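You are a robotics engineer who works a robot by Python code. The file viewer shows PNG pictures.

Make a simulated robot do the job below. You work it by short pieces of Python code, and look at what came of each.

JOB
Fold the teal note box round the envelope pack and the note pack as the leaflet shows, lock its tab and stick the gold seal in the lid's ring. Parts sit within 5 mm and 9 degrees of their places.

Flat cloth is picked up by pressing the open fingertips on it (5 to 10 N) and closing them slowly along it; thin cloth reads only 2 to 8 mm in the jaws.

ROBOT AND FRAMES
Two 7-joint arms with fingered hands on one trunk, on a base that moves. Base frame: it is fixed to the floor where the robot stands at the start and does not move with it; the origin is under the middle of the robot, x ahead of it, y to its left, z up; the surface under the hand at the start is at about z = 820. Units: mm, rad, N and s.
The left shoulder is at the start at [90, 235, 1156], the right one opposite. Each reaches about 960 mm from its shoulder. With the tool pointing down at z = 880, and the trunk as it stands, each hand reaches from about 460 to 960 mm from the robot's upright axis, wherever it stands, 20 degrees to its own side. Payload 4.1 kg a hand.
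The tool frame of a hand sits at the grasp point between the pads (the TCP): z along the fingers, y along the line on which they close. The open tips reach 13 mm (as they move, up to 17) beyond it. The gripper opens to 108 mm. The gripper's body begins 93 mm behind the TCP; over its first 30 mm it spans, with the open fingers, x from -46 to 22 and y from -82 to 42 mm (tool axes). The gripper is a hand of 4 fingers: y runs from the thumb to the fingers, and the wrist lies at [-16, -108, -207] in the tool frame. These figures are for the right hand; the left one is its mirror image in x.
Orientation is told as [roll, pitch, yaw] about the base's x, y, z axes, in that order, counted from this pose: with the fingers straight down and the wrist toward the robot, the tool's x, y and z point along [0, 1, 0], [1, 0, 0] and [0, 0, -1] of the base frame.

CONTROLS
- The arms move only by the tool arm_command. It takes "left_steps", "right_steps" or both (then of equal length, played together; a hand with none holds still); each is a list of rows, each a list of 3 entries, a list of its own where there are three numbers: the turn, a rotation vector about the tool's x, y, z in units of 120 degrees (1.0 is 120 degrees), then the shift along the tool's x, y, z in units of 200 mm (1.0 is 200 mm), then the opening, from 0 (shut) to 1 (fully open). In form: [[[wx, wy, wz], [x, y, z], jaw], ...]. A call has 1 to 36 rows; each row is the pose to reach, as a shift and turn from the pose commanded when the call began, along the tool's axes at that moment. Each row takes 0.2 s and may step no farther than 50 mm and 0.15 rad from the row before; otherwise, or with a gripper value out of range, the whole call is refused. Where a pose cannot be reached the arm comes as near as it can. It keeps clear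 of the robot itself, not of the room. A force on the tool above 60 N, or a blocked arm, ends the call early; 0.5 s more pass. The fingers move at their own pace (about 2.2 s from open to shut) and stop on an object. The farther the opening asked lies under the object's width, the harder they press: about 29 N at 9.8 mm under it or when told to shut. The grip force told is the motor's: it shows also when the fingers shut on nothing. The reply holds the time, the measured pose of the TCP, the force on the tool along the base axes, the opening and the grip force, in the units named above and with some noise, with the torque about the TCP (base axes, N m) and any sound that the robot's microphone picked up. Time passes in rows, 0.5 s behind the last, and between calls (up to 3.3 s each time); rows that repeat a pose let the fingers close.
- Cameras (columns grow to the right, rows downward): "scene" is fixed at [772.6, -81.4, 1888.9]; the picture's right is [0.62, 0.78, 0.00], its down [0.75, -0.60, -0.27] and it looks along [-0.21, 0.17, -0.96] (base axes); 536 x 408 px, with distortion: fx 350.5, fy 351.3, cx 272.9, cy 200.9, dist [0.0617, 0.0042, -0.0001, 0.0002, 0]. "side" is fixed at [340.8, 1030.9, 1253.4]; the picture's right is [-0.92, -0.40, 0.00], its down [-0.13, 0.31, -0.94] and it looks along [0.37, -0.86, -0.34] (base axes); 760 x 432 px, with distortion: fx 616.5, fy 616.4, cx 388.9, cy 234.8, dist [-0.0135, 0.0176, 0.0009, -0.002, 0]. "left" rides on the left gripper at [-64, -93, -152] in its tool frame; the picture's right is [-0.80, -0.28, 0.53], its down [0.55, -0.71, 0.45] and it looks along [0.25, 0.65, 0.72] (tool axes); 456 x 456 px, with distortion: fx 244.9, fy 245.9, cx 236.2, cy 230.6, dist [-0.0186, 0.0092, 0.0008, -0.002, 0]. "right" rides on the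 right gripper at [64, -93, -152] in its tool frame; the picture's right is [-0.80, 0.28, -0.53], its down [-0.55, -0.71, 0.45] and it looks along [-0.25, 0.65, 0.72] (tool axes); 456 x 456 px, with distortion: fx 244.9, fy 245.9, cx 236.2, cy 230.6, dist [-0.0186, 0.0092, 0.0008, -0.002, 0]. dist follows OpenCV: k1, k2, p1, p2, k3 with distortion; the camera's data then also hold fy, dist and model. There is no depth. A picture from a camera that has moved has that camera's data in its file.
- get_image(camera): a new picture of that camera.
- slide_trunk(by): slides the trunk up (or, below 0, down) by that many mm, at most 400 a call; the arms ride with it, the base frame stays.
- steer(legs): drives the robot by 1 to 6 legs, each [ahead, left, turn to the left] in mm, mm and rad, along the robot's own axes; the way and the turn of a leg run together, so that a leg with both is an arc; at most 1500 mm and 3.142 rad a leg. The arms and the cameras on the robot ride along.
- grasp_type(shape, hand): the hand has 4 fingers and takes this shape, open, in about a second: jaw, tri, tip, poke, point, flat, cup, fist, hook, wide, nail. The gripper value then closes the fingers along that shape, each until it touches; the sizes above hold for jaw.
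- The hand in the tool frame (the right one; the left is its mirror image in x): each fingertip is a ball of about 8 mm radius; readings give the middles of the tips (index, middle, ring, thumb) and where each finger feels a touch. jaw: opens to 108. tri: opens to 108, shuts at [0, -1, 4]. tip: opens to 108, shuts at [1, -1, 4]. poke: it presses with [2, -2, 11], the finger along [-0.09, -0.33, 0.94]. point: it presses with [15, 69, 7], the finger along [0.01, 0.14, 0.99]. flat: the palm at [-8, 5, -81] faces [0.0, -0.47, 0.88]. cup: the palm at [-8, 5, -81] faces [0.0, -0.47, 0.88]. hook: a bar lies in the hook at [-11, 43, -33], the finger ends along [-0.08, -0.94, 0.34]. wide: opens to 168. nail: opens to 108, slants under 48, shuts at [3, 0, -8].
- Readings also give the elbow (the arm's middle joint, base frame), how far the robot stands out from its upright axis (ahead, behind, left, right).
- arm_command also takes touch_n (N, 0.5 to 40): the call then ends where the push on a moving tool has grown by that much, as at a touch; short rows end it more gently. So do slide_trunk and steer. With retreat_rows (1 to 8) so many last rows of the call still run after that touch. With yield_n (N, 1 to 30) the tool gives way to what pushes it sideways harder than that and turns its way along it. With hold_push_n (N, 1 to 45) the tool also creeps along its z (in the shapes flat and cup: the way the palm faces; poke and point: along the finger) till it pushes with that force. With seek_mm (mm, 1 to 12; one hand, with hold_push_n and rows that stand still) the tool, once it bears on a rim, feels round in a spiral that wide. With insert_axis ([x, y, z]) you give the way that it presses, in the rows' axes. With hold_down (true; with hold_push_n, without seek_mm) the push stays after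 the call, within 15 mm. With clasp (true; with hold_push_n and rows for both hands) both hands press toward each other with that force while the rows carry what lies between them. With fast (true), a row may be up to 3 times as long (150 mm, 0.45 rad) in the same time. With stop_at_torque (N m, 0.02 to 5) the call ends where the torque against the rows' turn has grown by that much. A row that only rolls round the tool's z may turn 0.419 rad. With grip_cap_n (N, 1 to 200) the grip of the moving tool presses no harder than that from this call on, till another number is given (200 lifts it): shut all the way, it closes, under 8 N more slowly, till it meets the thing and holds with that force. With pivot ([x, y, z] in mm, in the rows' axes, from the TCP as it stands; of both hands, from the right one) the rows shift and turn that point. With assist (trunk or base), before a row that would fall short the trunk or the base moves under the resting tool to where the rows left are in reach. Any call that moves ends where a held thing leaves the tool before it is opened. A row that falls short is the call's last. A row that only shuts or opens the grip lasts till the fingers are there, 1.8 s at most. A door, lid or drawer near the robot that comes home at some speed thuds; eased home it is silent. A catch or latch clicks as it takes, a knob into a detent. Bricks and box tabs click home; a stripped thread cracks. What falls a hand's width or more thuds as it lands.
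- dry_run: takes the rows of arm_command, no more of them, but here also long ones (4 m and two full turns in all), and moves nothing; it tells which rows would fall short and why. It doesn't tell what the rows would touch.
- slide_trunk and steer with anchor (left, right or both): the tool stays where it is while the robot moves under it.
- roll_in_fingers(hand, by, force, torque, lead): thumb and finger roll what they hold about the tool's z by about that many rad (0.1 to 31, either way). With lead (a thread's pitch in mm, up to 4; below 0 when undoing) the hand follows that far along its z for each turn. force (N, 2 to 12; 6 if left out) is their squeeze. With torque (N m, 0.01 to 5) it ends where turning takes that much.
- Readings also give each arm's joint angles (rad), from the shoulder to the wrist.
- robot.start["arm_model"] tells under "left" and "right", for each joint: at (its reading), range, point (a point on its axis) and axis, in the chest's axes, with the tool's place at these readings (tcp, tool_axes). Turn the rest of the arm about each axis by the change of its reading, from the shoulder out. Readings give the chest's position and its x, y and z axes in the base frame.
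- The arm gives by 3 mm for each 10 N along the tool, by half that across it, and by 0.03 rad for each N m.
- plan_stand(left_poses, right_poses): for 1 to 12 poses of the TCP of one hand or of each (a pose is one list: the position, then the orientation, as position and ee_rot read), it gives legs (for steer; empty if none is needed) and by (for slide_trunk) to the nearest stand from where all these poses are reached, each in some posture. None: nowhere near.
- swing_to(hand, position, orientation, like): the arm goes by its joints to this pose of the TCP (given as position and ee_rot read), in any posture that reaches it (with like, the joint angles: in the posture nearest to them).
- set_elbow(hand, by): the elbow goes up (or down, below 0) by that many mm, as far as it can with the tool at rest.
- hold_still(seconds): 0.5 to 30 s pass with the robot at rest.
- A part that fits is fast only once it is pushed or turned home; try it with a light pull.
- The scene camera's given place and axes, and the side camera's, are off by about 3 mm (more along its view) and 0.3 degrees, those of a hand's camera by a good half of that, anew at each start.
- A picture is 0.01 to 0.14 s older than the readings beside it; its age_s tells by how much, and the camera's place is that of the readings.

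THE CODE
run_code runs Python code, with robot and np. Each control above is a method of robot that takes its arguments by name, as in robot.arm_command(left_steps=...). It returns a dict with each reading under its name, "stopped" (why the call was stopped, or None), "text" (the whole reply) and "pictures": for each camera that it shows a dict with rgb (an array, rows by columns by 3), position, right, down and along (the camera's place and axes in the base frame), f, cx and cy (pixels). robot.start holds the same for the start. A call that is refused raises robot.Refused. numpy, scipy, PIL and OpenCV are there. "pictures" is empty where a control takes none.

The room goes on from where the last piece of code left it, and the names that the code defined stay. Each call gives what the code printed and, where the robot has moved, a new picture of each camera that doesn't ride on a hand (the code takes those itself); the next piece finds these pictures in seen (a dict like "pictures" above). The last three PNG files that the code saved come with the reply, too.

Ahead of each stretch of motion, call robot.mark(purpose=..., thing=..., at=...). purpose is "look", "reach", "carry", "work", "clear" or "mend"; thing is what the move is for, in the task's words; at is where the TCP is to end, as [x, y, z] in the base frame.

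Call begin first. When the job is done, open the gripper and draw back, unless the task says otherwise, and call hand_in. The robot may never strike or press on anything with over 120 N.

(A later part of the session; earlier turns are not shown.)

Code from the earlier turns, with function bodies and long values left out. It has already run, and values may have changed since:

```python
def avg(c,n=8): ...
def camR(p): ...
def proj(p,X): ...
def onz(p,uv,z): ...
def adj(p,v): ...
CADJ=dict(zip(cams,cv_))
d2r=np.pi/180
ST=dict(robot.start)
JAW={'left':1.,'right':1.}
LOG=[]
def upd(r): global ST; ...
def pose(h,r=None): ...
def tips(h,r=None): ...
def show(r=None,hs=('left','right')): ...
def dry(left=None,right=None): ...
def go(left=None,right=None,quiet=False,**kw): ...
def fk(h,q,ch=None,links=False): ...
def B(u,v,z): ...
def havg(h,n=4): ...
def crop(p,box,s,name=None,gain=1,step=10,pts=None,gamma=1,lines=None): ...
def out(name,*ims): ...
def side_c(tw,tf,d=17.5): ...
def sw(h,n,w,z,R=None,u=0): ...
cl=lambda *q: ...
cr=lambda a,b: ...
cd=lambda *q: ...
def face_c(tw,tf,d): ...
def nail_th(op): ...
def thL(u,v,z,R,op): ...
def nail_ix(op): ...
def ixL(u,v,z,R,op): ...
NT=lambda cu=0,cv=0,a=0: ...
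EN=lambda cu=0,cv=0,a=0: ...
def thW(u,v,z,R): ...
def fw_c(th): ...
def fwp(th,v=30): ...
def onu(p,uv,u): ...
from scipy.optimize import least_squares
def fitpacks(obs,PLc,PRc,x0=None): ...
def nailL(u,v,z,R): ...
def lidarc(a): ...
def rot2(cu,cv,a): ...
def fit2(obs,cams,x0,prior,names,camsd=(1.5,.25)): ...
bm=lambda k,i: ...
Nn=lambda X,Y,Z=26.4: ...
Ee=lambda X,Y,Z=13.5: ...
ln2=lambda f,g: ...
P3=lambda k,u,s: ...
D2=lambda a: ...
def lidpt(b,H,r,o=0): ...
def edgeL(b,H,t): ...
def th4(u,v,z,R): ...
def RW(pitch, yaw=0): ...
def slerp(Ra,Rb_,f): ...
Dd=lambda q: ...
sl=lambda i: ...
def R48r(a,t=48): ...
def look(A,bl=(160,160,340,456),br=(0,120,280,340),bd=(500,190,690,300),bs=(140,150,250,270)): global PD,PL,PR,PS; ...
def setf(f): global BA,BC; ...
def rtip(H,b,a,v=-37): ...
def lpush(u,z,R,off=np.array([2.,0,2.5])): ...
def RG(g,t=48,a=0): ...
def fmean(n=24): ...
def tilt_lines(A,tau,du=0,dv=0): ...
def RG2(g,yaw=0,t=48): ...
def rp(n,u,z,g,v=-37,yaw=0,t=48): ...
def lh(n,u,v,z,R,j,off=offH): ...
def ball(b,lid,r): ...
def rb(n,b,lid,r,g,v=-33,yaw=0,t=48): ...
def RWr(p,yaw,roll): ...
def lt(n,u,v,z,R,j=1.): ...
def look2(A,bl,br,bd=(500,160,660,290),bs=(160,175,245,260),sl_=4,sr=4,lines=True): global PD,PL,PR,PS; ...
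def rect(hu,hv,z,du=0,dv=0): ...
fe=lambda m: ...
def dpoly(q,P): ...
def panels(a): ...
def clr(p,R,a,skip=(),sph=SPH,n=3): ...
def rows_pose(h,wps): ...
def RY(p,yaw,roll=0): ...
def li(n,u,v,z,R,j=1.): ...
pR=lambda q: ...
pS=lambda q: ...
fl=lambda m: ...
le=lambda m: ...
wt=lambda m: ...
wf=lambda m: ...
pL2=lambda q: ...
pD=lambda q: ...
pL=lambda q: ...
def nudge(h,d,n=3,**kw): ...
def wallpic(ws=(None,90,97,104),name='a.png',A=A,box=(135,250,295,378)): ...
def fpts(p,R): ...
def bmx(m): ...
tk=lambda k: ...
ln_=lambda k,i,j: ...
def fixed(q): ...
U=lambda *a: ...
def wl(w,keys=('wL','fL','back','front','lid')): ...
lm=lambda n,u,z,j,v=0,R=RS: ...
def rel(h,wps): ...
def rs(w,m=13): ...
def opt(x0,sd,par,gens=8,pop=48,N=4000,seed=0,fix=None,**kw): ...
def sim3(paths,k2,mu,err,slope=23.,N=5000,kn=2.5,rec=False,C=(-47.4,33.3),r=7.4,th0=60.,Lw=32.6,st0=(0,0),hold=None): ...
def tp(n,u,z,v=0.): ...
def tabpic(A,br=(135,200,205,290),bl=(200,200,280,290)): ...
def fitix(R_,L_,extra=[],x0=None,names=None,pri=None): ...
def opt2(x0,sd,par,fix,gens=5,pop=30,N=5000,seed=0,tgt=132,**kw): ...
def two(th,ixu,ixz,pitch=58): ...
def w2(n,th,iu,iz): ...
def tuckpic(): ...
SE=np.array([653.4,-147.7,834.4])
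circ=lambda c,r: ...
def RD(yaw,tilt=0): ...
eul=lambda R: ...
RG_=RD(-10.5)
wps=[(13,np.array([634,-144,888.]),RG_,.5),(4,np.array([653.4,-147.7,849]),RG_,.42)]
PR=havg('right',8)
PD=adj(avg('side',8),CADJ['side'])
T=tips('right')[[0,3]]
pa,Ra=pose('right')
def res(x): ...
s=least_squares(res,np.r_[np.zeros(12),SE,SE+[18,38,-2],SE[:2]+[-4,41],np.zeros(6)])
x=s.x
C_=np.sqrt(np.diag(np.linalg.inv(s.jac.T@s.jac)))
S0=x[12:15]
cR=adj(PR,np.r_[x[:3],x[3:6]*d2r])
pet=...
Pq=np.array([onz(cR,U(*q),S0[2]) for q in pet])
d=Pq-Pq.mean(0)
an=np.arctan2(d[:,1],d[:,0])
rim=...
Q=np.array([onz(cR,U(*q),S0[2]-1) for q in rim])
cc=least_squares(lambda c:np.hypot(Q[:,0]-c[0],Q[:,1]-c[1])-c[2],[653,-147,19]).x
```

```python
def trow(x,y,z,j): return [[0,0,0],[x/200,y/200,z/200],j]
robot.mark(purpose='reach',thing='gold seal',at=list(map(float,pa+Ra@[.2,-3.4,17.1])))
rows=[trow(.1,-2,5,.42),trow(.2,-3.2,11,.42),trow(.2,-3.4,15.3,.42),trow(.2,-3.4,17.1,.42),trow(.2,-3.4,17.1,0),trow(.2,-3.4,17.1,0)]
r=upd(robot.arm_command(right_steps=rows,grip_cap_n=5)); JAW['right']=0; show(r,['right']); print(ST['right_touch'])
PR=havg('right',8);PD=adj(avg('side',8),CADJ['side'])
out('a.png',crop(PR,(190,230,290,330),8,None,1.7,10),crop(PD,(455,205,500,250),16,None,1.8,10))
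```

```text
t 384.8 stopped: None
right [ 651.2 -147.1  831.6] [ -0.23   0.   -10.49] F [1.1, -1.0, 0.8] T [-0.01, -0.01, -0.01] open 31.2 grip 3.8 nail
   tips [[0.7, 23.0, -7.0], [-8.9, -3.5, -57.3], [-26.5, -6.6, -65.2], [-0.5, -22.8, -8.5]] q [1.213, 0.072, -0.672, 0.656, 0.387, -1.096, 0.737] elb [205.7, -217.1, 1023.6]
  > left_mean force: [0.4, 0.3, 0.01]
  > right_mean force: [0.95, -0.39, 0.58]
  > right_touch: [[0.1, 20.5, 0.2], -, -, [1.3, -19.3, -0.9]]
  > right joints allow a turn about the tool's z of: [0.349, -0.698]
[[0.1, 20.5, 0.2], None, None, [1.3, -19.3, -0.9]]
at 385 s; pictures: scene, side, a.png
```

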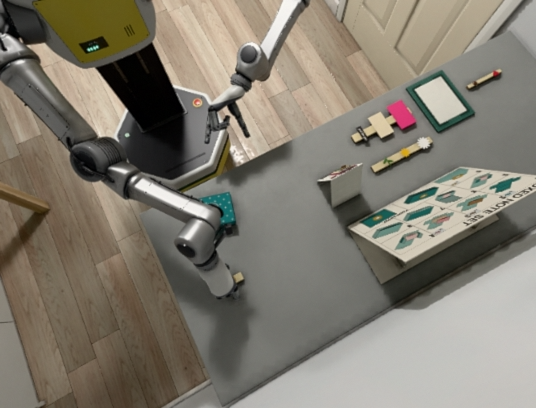

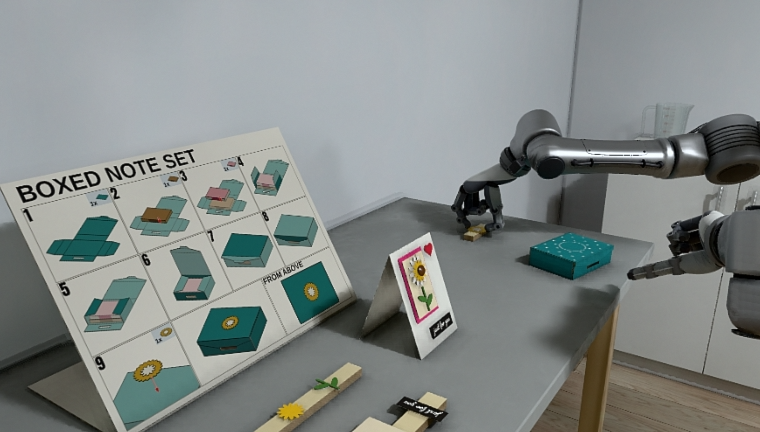

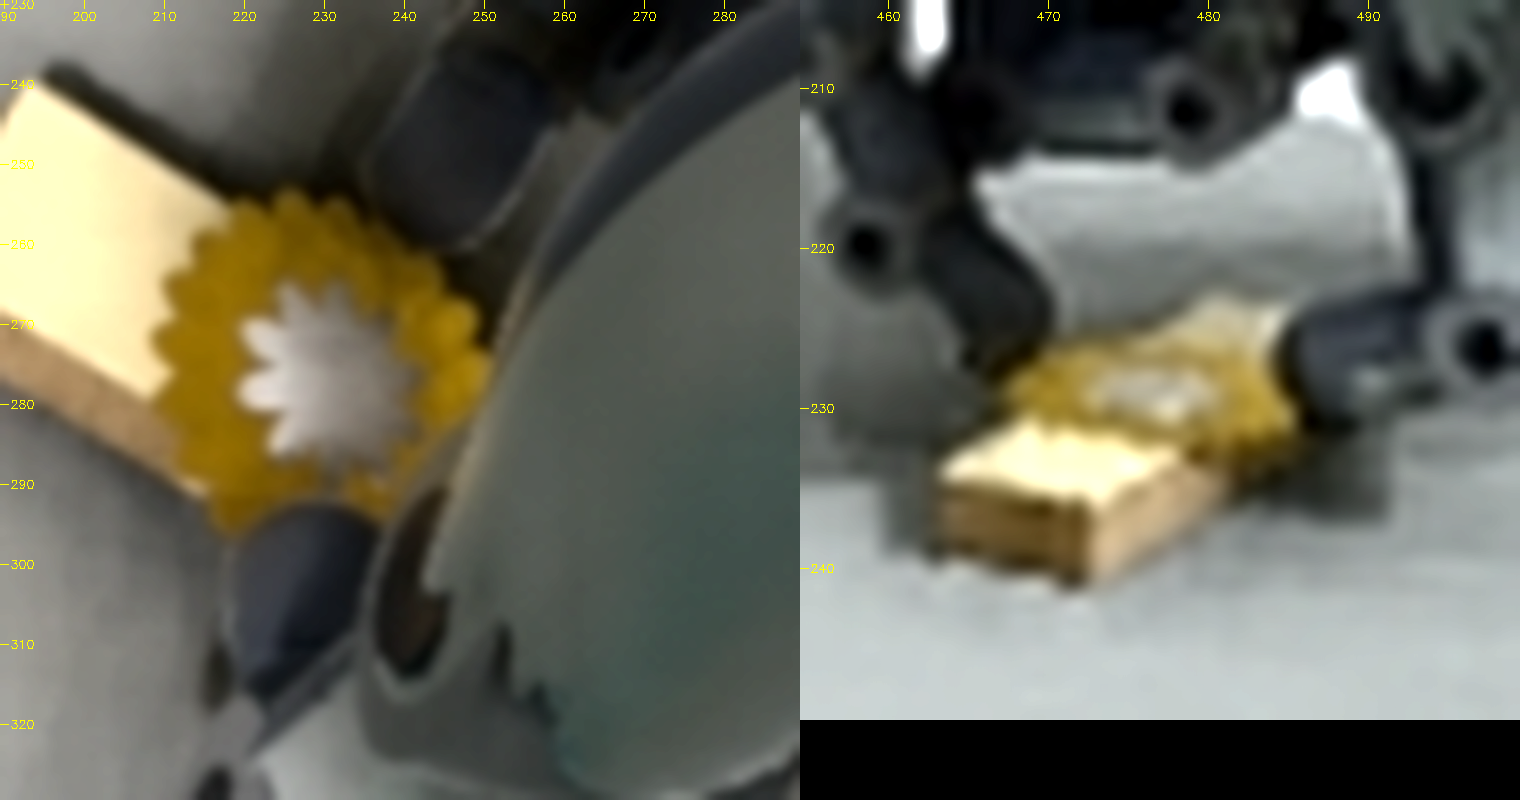

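```python
robot.mark(purpose='carry',thing='gold seal',at=list(map(float,B(-.75,0,35.5))))
r=upd(robot.arm_command(right_steps=[trow(0,0,-3,0),trow(0,0,-9,0),trow(0,-1,-16,0)])); show(r,['right'])
PR=havg('right',8);PD=adj(avg('side',8),CADJ['side'])
out('a.png',crop(PR,(190,230,290,330),8,None,1.7,10),crop(PD,(455,200,500,245),16,None,1.8,10))
```

```text
t 386.1 stopped: stopped in row 3 (right hand): the held thing left the tool; the commanded pose is now the measured one
right [ 651.  -148.3  845.2] [ -0.17   0.   -10.49] F [0.1, 0.8, -0.7] T [0.0, 0.0, -0.03] open 16.6 grip 5.3 nail
   tips [[1.6, 13.2, -9.7], [-9.3, -2.8, -61.0], [-26.5, -5.2, -68.4], [0.6, -13.6, -9.8]] q [1.218, 0.082, -0.66, 0.689, 0.386, -1.133, 0.733] elb [205.5, -219.4, 1029.6]
  > right joints allow a turn about the tool's z of: [0.349, -0.698]
  > stopped in row 3 (right hand): the held thing left the tool; the commanded pose is now the measured one
at 387 s; pictures: scene, side, a.png
```

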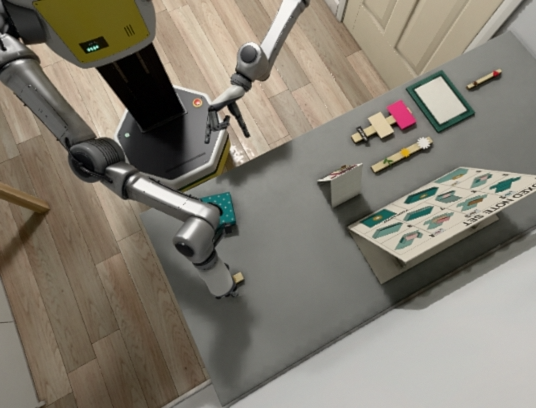

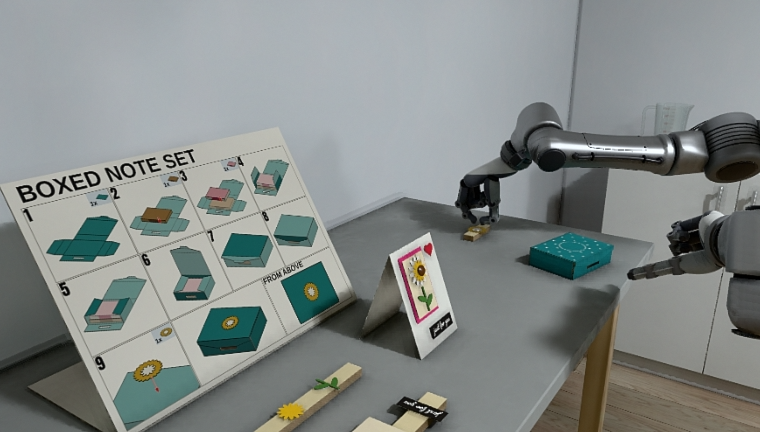

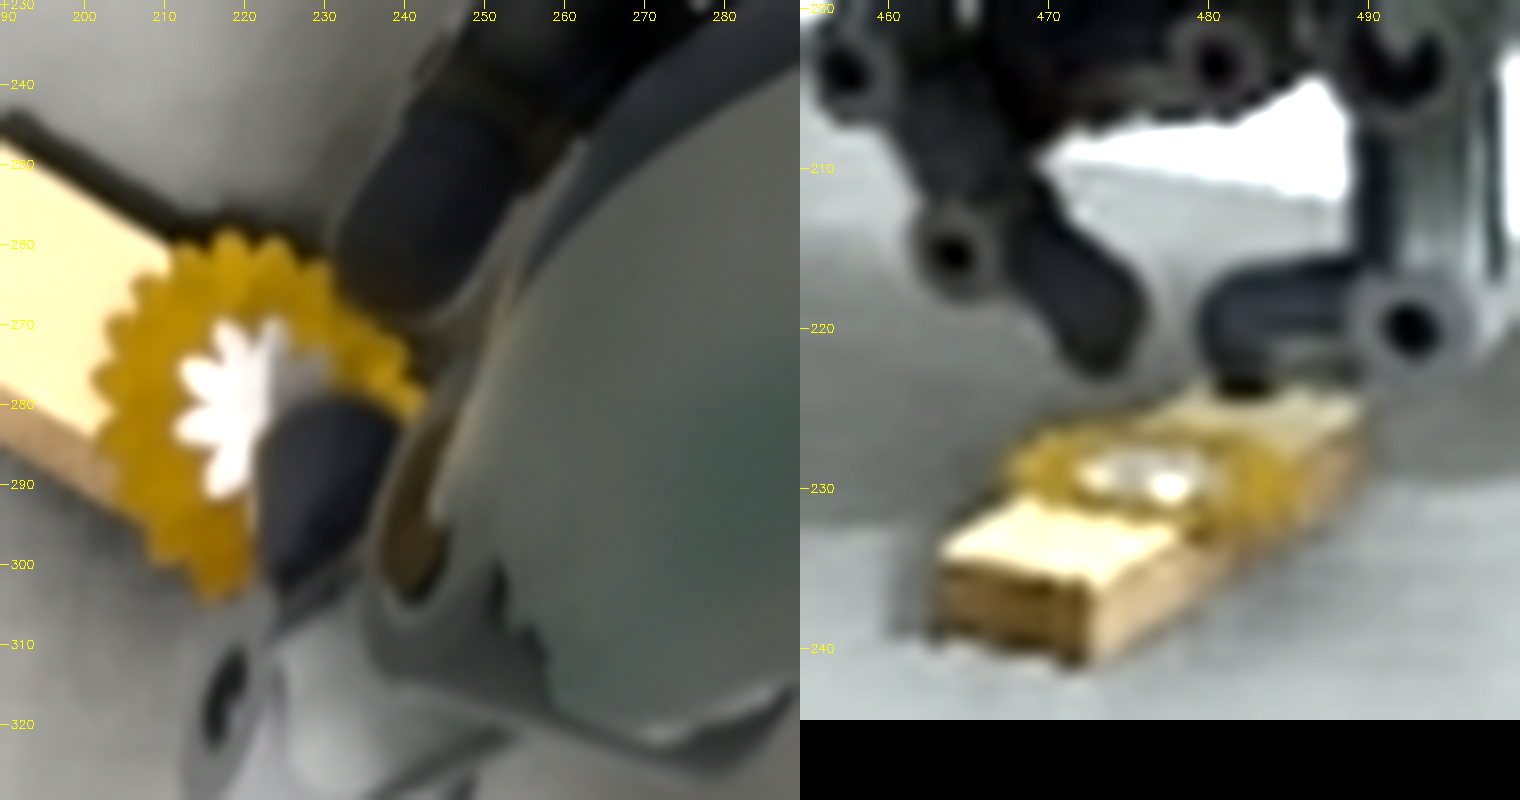

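```python
pa,Ra=pose('right'); cR=PR
def ray_tool(uv,c=None):
    c=c or PR; p,R=pose('right'); a=onz(c,U(*uv),p[2]); b=onz(c,U(*uv),p[2]-20); return R.T@(a-p),R.T@(b-p)
for nm,uv in(('hover',(218,288.5)),('grasp',(230.6,277.7)),('now',(223,281))):
    a,b=ray_tool(uv); print(nm,[ (a+(b-a)*z/20).round(1).tolist() for z in (-3,-1,1,9,11,13,15,17)])
T=tips('right')[[0,3]]; print(T)
print('seal from side cam',Ra.T@(S0-pa))
print([l['right_position'] for l in LOG[-3:]],[fk('right',np.array(l['right_joint angles']),(np.array(l['chest position']),np.array(l['chest axes']).T))[0].round(1) for l in LOG[-3:]])
```

```text
hover [[9.8, -12.9, -3.0], [9.0, -11.8, -1.0], [8.3, -10.7, 1.0], [5.3, -6.4, 9.0], [4.6, -5.3, 11.0], [3.8, -4.3, 13.0], [3.1, -3.2, 15.0], [2.4, -2.1, 17.0]]
grasp [[3.4, 0.3, -3.0], [2.6, 1.5, -1.0], [1.8, 2.8, 1.0], [-1.5, 7.8, 9.0], [-2.4, 9.0, 11.0], [-3.2, 10.3, 13.0], [-4.0, 11.5, 15.0], [-4.8, 12.8, 17.0]]
now [[8.2, -5.6, -3.0], [7.5, -4.4, -1.0], [6.7, -3.2, 1.0], [3.7, 1.5, 9.0], [2.9, 2.6, 11.0], [2.1, 3.8, 13.0], [1.4, 5.0, 15.0], [0.6, 6.2, 17.0]]
[[ 664.28 -149.1   854.9 ]
 [ 637.74 -145.21  855.  ]]
seal from side cam [ 3.08  0.01 10.31]
[[655.7, -146.7, 851.2], [651.2, -147.1, 831.6], [651.0, -148.3, 845.2]] [array([ 651.9, -146.1,  852.7]), array([ 648.2, -145.8,  835.1]), array([ 647.3, -146.2,  848.3])]
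at 387 s; pictures: none, as the robot has not moved
```

```python
def toolcam(h):
    c=adj(robot.start['pictures'][h],CADJ[h]); p,R=pose(h,robot.start); d=dict(c)
    d['position']=R.T@(np.array(c['position'])-p)
    for k in('right','down','along'): d[k]=R.T@np.array(c[k])
    return d
TC=toolcam('right'); print(TC['position'])
for nm,uv in(('hover',(218,288.5)),('grasp',(230.6,277.7)),('now',(223,281))):
    print(nm,[onz(TC,U(*uv),z).round(1).tolist() for z in (-3,-1,1,9,11,13,15,17)])
for nm,t,uv in(('hover ix',(-.2,29.5,-7.8),(246.5,246)),('hover th',(-2,-32.3,-9.3),(226,314.5)),('grasp ix',(.7,23,-7),(244,251)),('grasp th',(-.5,-22.8,-8.5),(229.5,303.5)),('now ix',(1.6,13.2,-9.7),(239.5,261)),('now th',(.6,-13.6,-9.8),(232,290))):
    print(nm,proj(TC,np.array(t,float)).round(1),uv)
def tcp_from(c,h='right'):
    T_=toolcam(h); R=camR(c).T@camR(T_); return np.array(c['position'])-R@T_['position'],R
print(tcp_from(PR)[0],pose('right')[0])
```

```text
[  65.63  -93.34 -154.49]
hover [[9.5, -12.8, -3.0], [8.8, -11.7, -1.0], [8.0, -10.7, 1.0], [5.1, -6.4, 9.0], [4.3, -5.3, 11.0], [3.6, -4.3, 13.0], [2.8, -3.2, 15.0], [2.1, -2.1, 17.0]]
grasp [[3.1, 0.3, -3.0], [2.3, 1.5, -1.0], [1.5, 2.8, 1.0], [-1.8, 7.7, 9.0], [-2.6, 9.0, 11.0], [-3.5, 10.2, 13.0], [-4.3, 11.4, 15.0], [-5.1, 12.7, 17.0]]
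now [[7.9, -5.5, -3.0], [7.2, -4.3, -1.0], [6.4, -3.2, 1.0], [3.4, 1.5, 9.0], [2.6, 2.6, 11.0], [1.9, 3.8, 13.0], [1.1, 4.9, 15.0], [0.3, 6.1, 17.0]]
hover ix [247.4 248.3] (246.5, 246)
hover th [227. 320.] (226, 314.5)
grasp ix [243.9 254.2] (244, 251)
grasp th [229.  306.1] (229.5, 303.5)
now ix [241.6 262.1] (239.5, 261)
now th [232.6 293. ] (232, 290)
[ 651.16 -148.13  844.97] [ 651.  -148.3  845.2]
at 387 s; pictures: none, as the robot has not moved
```

```python
robot.mark(purpose='mend',thing='gold seal (grip it anew, deeper)',at=list(map(float,pa+Ra@[.6,1.2,19.2])))
rows=[trow(0,0,0,.25),trow(.2,.4,2,.44),trow(.5,1,6,.44),trow(.6,1.2,12,.44),trow(.6,1.2,17,.44),trow(.6,1.2,19.2,.44),trow(.6,1.2,19.2,0),trow(.6,1.2,19.2,0)]
r=upd(robot.arm_command(right_steps=rows,grip_cap_n=6)); JAW['right']=0; show(r,['right'])
fkr=lambda:fk('right',np.array(ST['right_joint angles']))[0].round(1)
print(fkr())
PR=havg('right',8);PD=adj(avg('side',8),CADJ['side'])
out('a.png',crop(PR,(190,230,290,330),8,None,1.7,10),crop(PD,(455,205,500,250),16,None,1.8,10))
```

```text
t 390.1 stopped: None
right [ 652.  -146.4  828.2] [ -0.17  -0.11 -10.43] F [0.6, -1.7, 4.2] T [0.0, 0.06, 0.04] open 34.6 grip 5.1 nail
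   tips [[1.2, 24.7, -7.8], [-9.0, -4.1, -58.5], [-26.7, -6.6, -65.3], [-0.6, -24.7, -8.8]] q [1.222, 0.059, -0.672, 0.62, 0.389, -1.073, 0.731] elb [202.9, -213.8, 1024.9]
  > left_mean force: [-0.25, -0.03, -0.1]
  > right_mean force: [0.65, -0.23, 2.14]
  > right_touch: [[-0.3, 19.6, -5.0], -, -, [0.3, -20.1, -5.0]]
  > right joints allow a turn about the tool's z of: [0.349, -0.524]
[ 649.7 -143.4  831.7]
at 390 s; pictures: scene, side, a.png
```

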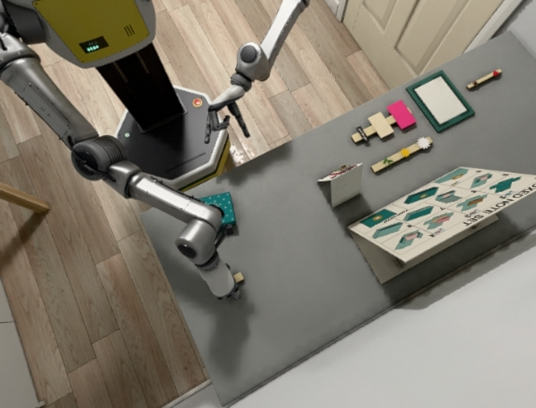

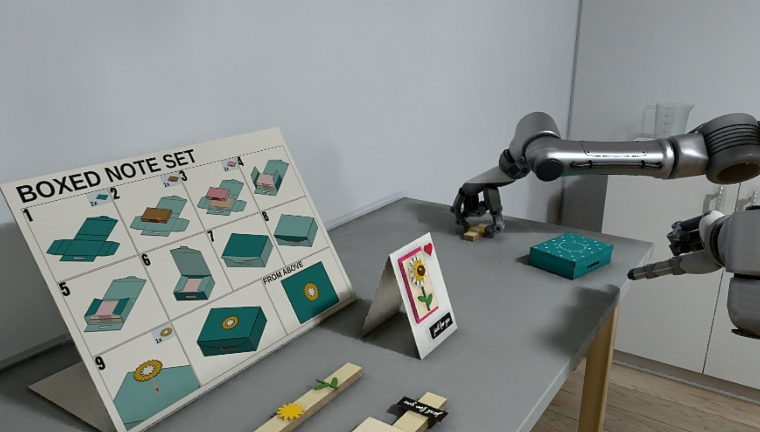

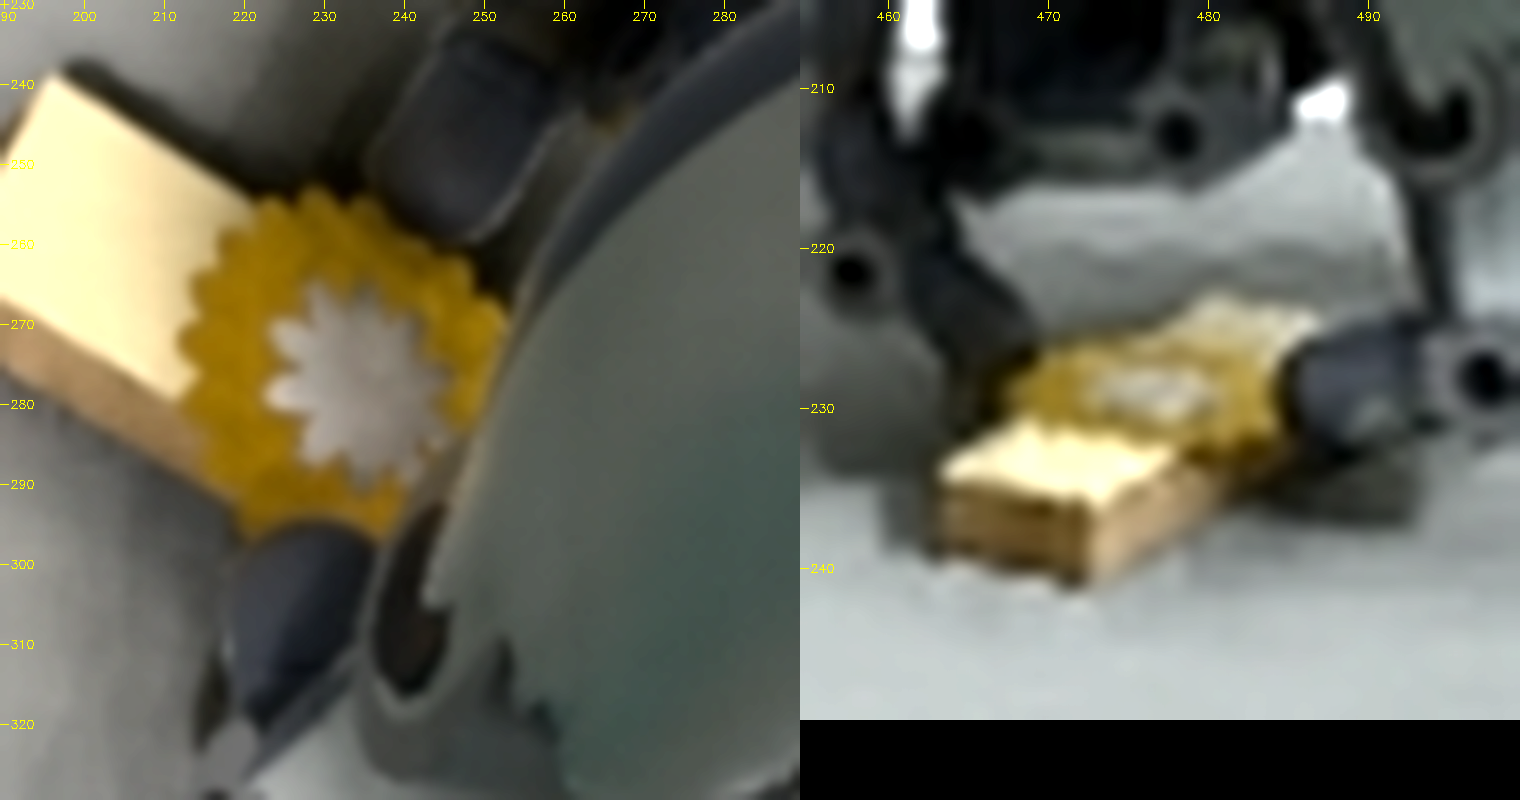

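```python
robot.mark(purpose='carry',thing='gold seal',at=list(map(float,B(-.75,0,35.5))))
r=upd(robot.arm_command(right_steps=[trow(0,0,-2,0),trow(0,0,-6,0),trow(0,0,-12,0)])); show(r,['right']); print(fkr())
PR=havg('right',8);PD=adj(avg('side',8),CADJ['side'])
out('a.png',crop(PR,(190,230,290,330),8,None,1.7,10),crop(PD,(455,200,500,245),16,None,1.8,10))
```

```text
t 391.2 stopped: None
right [ 651.7 -146.8  837.8] [ -0.17   0.   -10.49] F [2.0, -1.5, 2.0] T [0.05, -0.01, 0.0] open 29.0 grip 5.9 nail
   tips [[2.6, 21.4, -8.3], [-9.2, -3.5, -60.3], [-27.4, -6.5, -67.7], [-0.4, -19.9, -9.9]] q [1.218, 0.072, -0.66, 0.661, 0.382, -1.108, 0.733] elb [204.8, -217.8, 1027.6]
  > right_touch: [[-1.5, 17.9, -1.8], -, -, [-2.3, -15.6, -3.3]]
  > right joints allow a turn about the tool's z of: [0.349, -0.698]
[ 648.6 -146.   841.2]
at 391 s; pictures: scene, side, a.png
```

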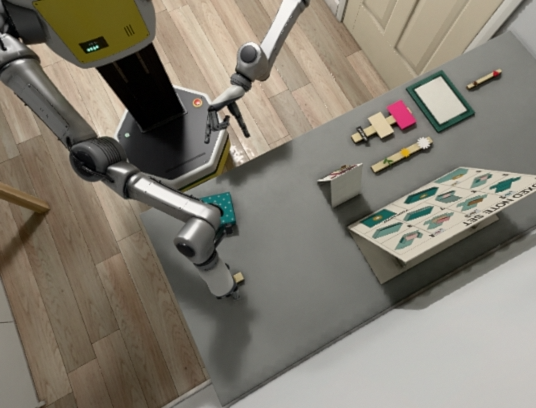

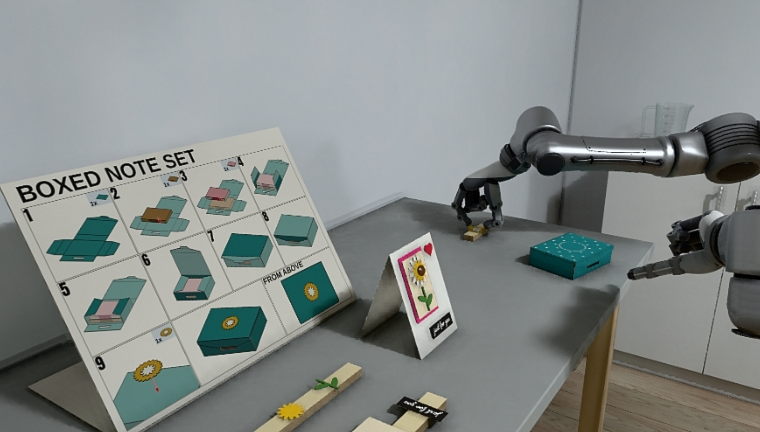

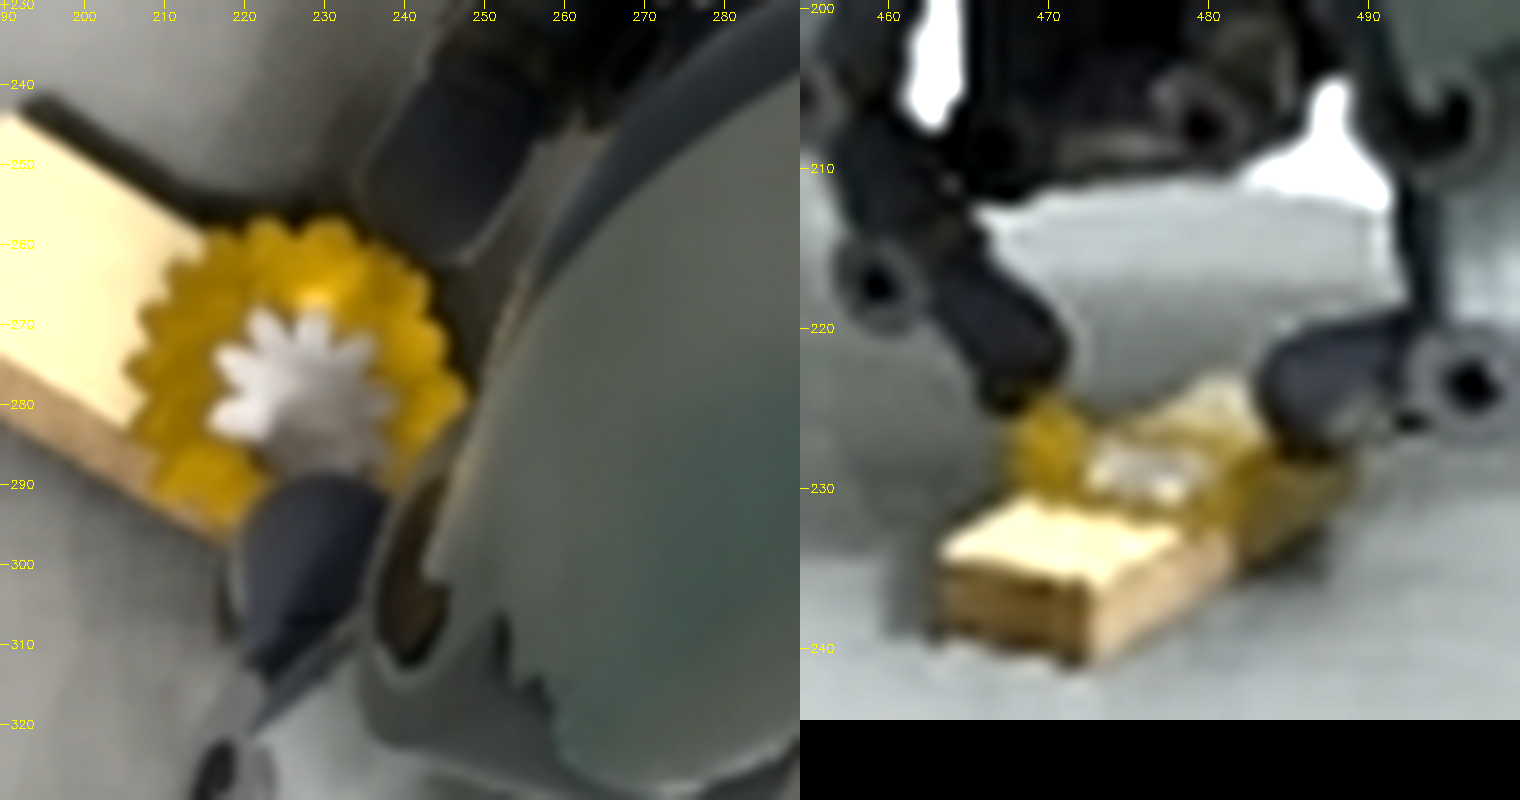

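```python
robot.mark(purpose='mend',thing='gold seal (let it flatten, pinch more lightly)',at=list(map(float,pose('right')[0]+[0,0,-10])))
r=upd(robot.arm_command(right_steps=[trow(0,0,3,0),trow(0,0,6.5,0)],grip_cap_n=4)); show(r,['right']); print(fkr())
r=upd(robot.arm_command(right_steps=[trow(0,0,2,0),trow(0,0,4,0),trow(0,0,4,0)],grip_cap_n=1.5)); show(r,['right']); print(fkr())
PR=havg('right',8);PD=adj(avg('side',8),CADJ['side'])
out('a.png',crop(PR,(190,230,290,330),8,None,1.7,10),crop(PD,(455,200,500,245),16,None,1.8,10))
```

```text
t 392.1 stopped: None
right [ 653.  -147.3  831.6] [ -0.17   0.   -10.49] F [-0.8, -0.3, 2.5] T [0.04, -0.05, -0.08] open 28.7 grip 4.0 nail
   tips [[1.0, 21.5, -7.4], [-9.0, -2.4, -61.0], [-26.9, -4.7, -68.6], [-0.3, -24.0, -9.5]] q [1.222, 0.063, -0.665, 0.63, 0.387, -1.086, 0.73] elb [205.7, -213.1, 1028.6]
  > right_touch: [[-0.8, 20.4, -0.4], -, -, [-2.8, -18.8, -1.1]]
  > right joints allow a turn about the tool's z of: [0.349, -0.524]
[ 649.5 -144.9  834.2]
t 393.2 stopped: None
right [ 652.7 -148.   830.1] [ -0.17  -0.23 -10.49] F [1.6, 0.9, 4.9] T [0.04, -0.08, -0.02] open 30.3 grip 1.6 nail
   tips [[0.8, 23.4, -8.4], [-8.6, -4.1, -56.0], [-26.9, -6.7, -64.3], [-0.3, -24.0, -9.5]] q [1.22, 0.061, -0.667, 0.628, 0.384, -1.079, 0.731] elb [203.3, -212.4, 1029.6]
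  > right_touch: [[0.0, 19.9, -0.9], -, -, [-2.1, -19.3, -0.8]]
  > right joints allow a turn about the tool's z of: [0.349, -0.524]
[ 649.6 -145.2  834.7]
at 393 s; pictures: scene, side, a.png
```

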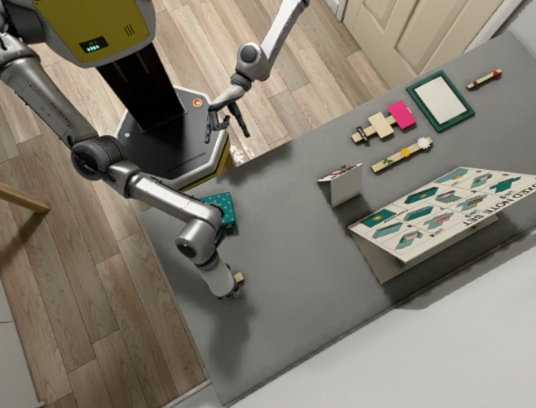

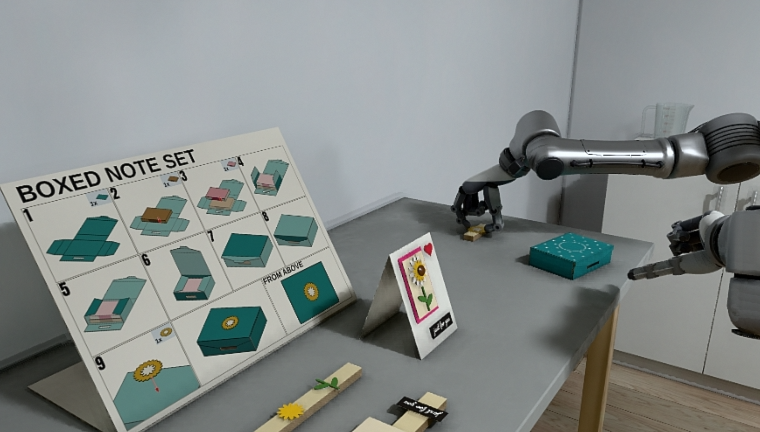

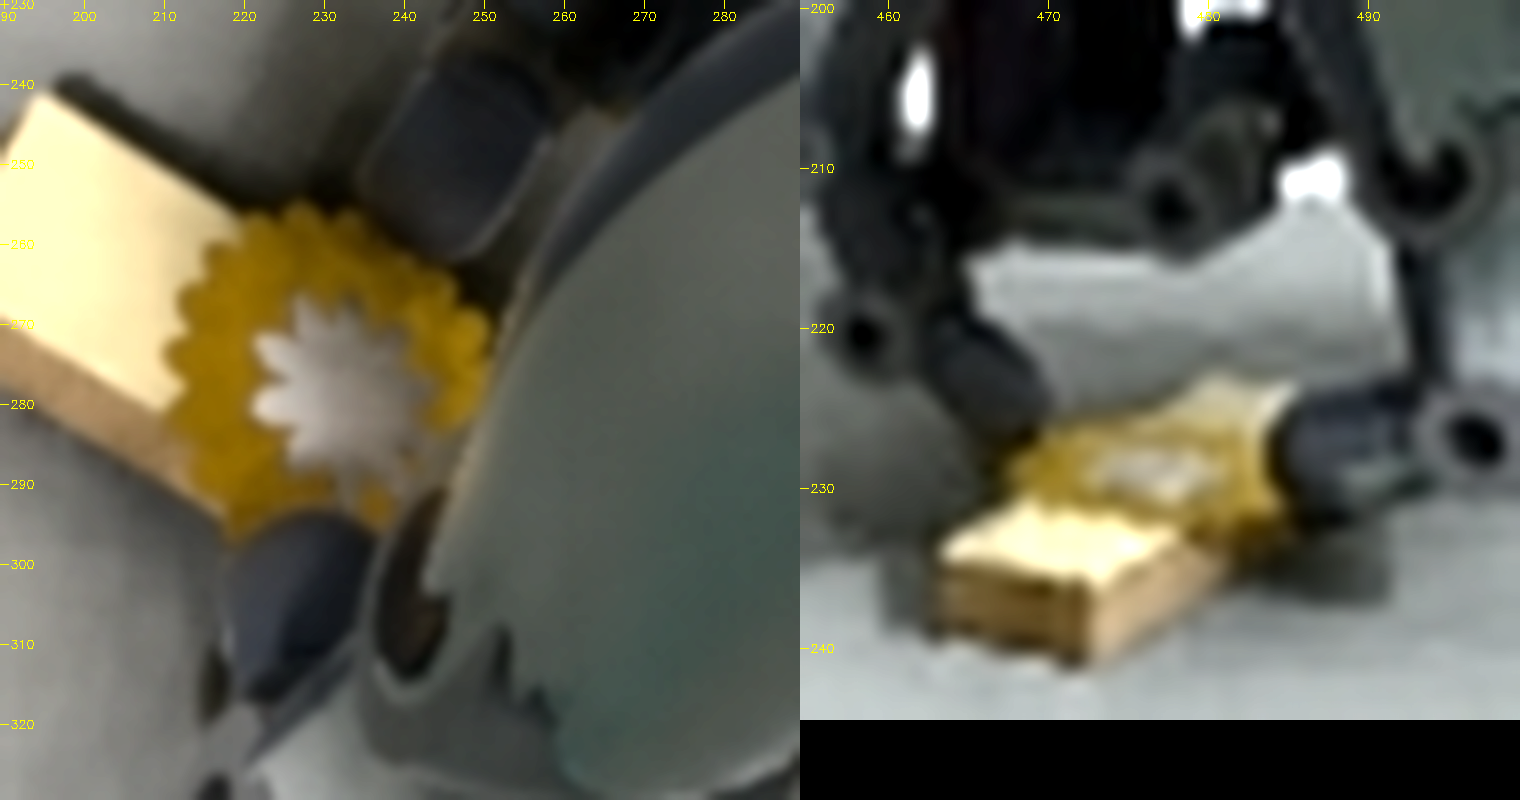

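```python
rows=[trow(0,0,-1.5,.42),trow(0,0,-1.5,.42),trow(0,0,1,.42),trow(0,0,3.3,.42),trow(0,0,3.3,.42),trow(0,0,3.3,.42),trow(0,0,3.3,0),trow(0,0,3.3,0)]
r=upd(robot.arm_command(right_steps=rows,grip_cap_n=1.5)); show(r,['right']); print(fkr())
PR=havg('right',8);PD=adj(avg('side',8),CADJ['side'])
out('a.png',crop(PR,(190,230,290,330),8,None,1.7,10),crop(PD,(455,200,500,245),16,None,1.8,10))
```

```text
t 395.8 stopped: None
right [ 652.4 -146.7  824.1] [ -0.23   0.   -10.49] F [-0.8, 0.4, 0.5] T [-0.03, -0.01, 0.0] open 36.5 grip 1.7 nail
   tips [[1.1, 24.6, -7.6], [-9.0, -3.6, -53.6], [-27.2, -7.6, -61.5], [-0.3, -27.0, -9.3]] q [1.215, 0.058, -0.67, 0.62, 0.382, -1.07, 0.731] elb [205.3, -211.7, 1027.1]
  > left_mean force: [-0.1, 0.1, 0.1]
  > right_mean force: [0.12, 0.12, -0.2]
  > right_touch: [-, -, -, [1.6, -19.2, -9.1]]
  > right joints allow a turn about the tool's z of: [0.175, -0.524]
[ 648.4 -145.5  828. ]
at 396 s; pictures: scene, side, a.png
```

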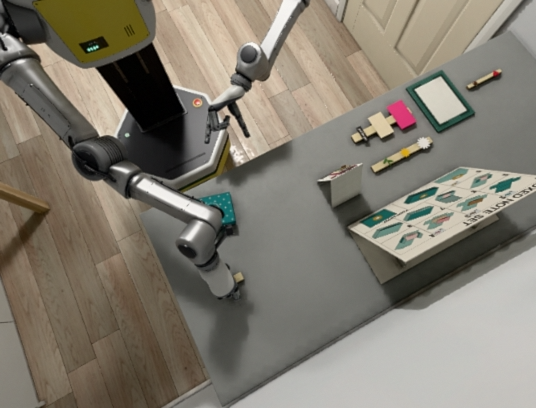

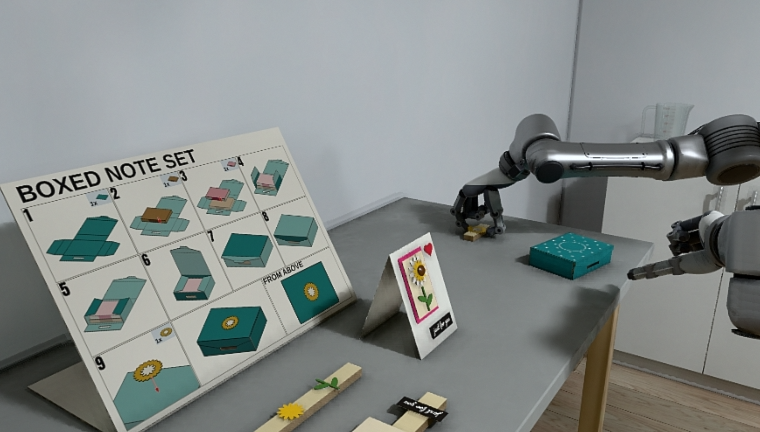

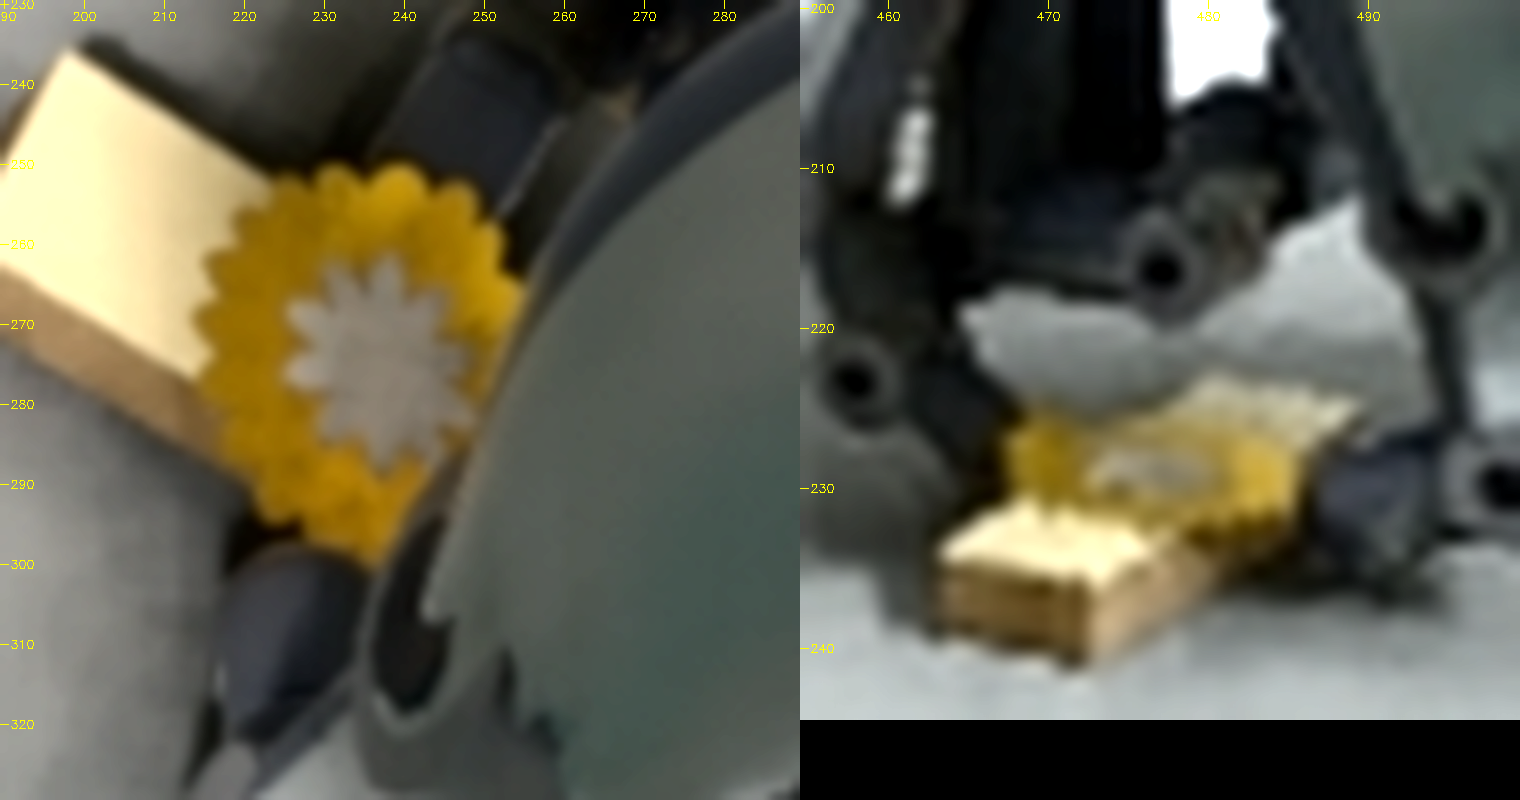

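```python
robot.mark(purpose='carry',thing='gold seal',at=list(map(float,B(-.75,0,35.5))))
r=upd(robot.arm_command(right_steps=[trow(0,0,-1.5,0),trow(0,0,-4,0),trow(0,0,-8,0)])); show(r,['right']); print(fkr())
PR=havg('right',8);PD=adj(avg('side',8),CADJ['side'])
out('a.png',crop(PR,(190,230,290,330),8,None,1.7,10),crop(PD,(455,200,500,245),16,None,1.8,10))
```

```text
t 396.9 stopped: None
right [ 652.7 -146.3  831.7] [ -0.17   0.   -10.49] F [0.6, -0.1, 0.7] T [-0.03, -0.03, 0.01] open 32.2 grip 0.1 nail
   tips [[0.9, 21.6, -8.2], [-8.9, -3.9, -53.4], [-26.7, -6.7, -63.4], [-1.5, -24.8, -8.8]] q [1.222, 0.061, -0.663, 0.628, 0.384, -1.086, 0.728] elb [206.2, -212.2, 1027.3]
  > right joints allow a turn about the tool's z of: [0.349, -0.524]
[ 649.  -145.5  835. ]
at 397 s; pictures: scene, side, a.png
```

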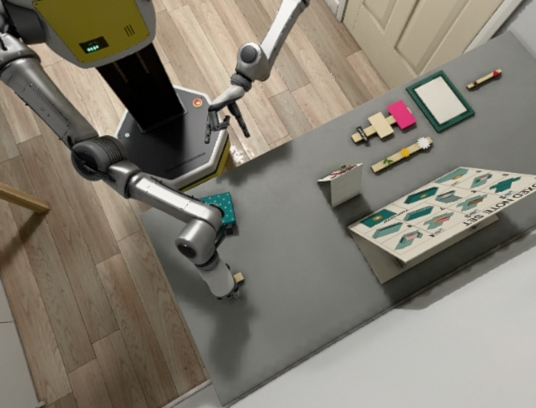

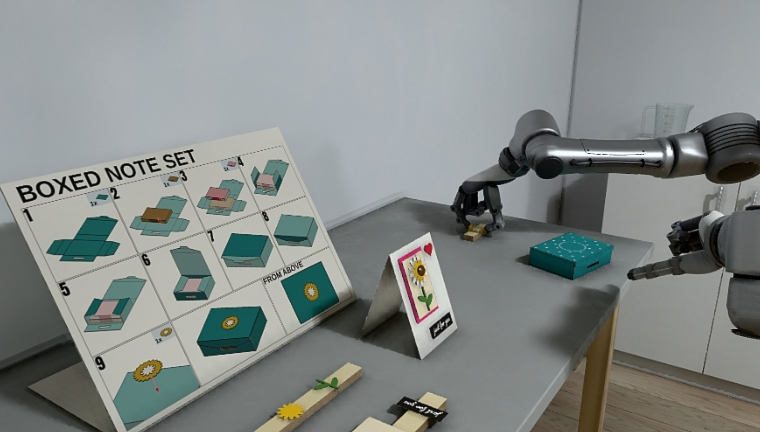

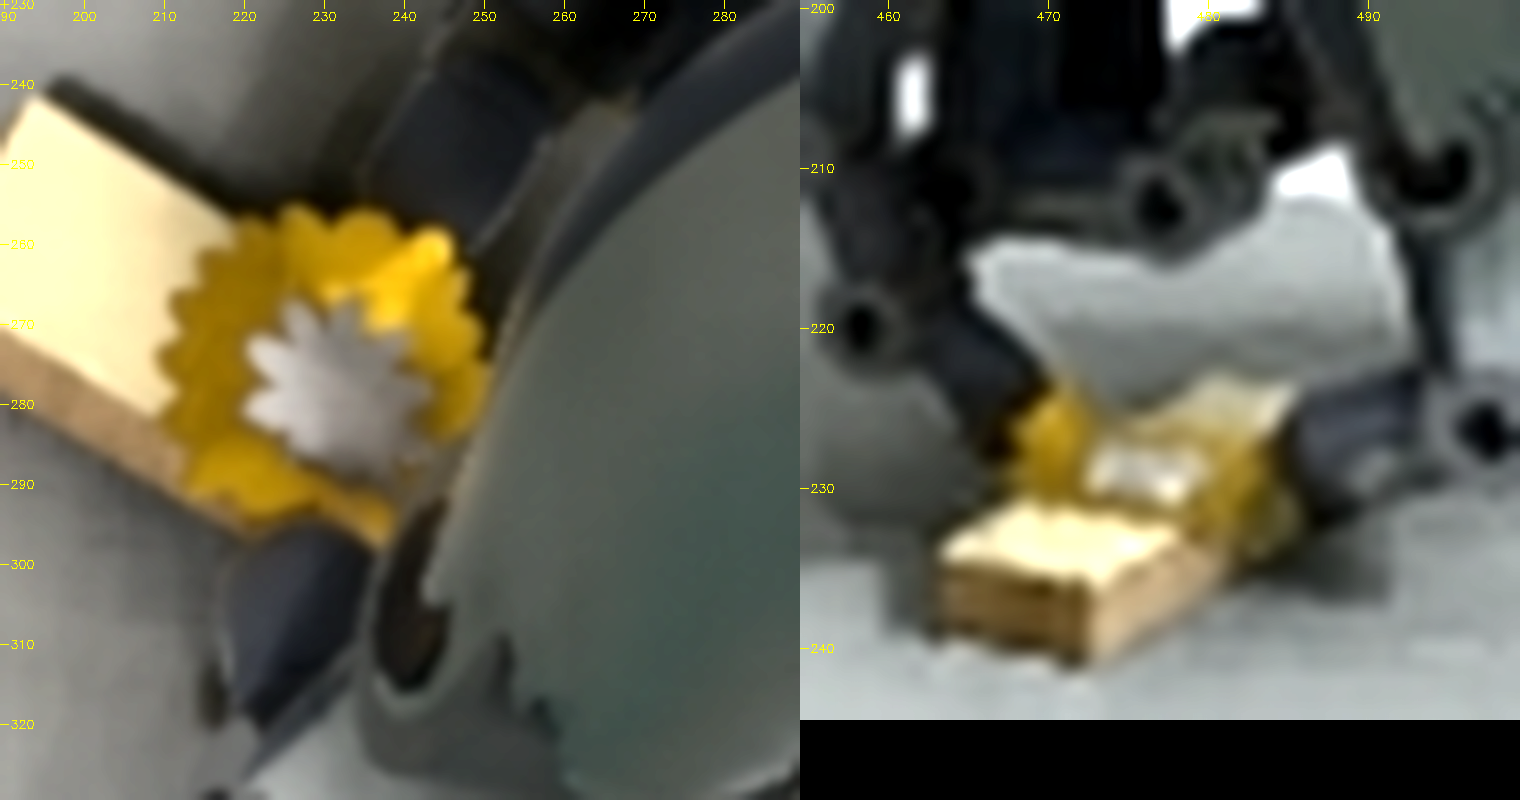

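```python
PR=havg('right',8);PD=adj(avg('side',8),CADJ['side']);PL=havg('left',8)
out('a.png',crop(PR,(190,230,290,330),8,None,1.7,10),crop(PD,(455,200,500,245),16,None,1.8,10))
print(tcp_from(PR)[0], proj(PL,SE))
```

```text
[ 652.97 -147.53  830.46] [268.12 337.3 ]
at 397 s; pictures: a.png
```

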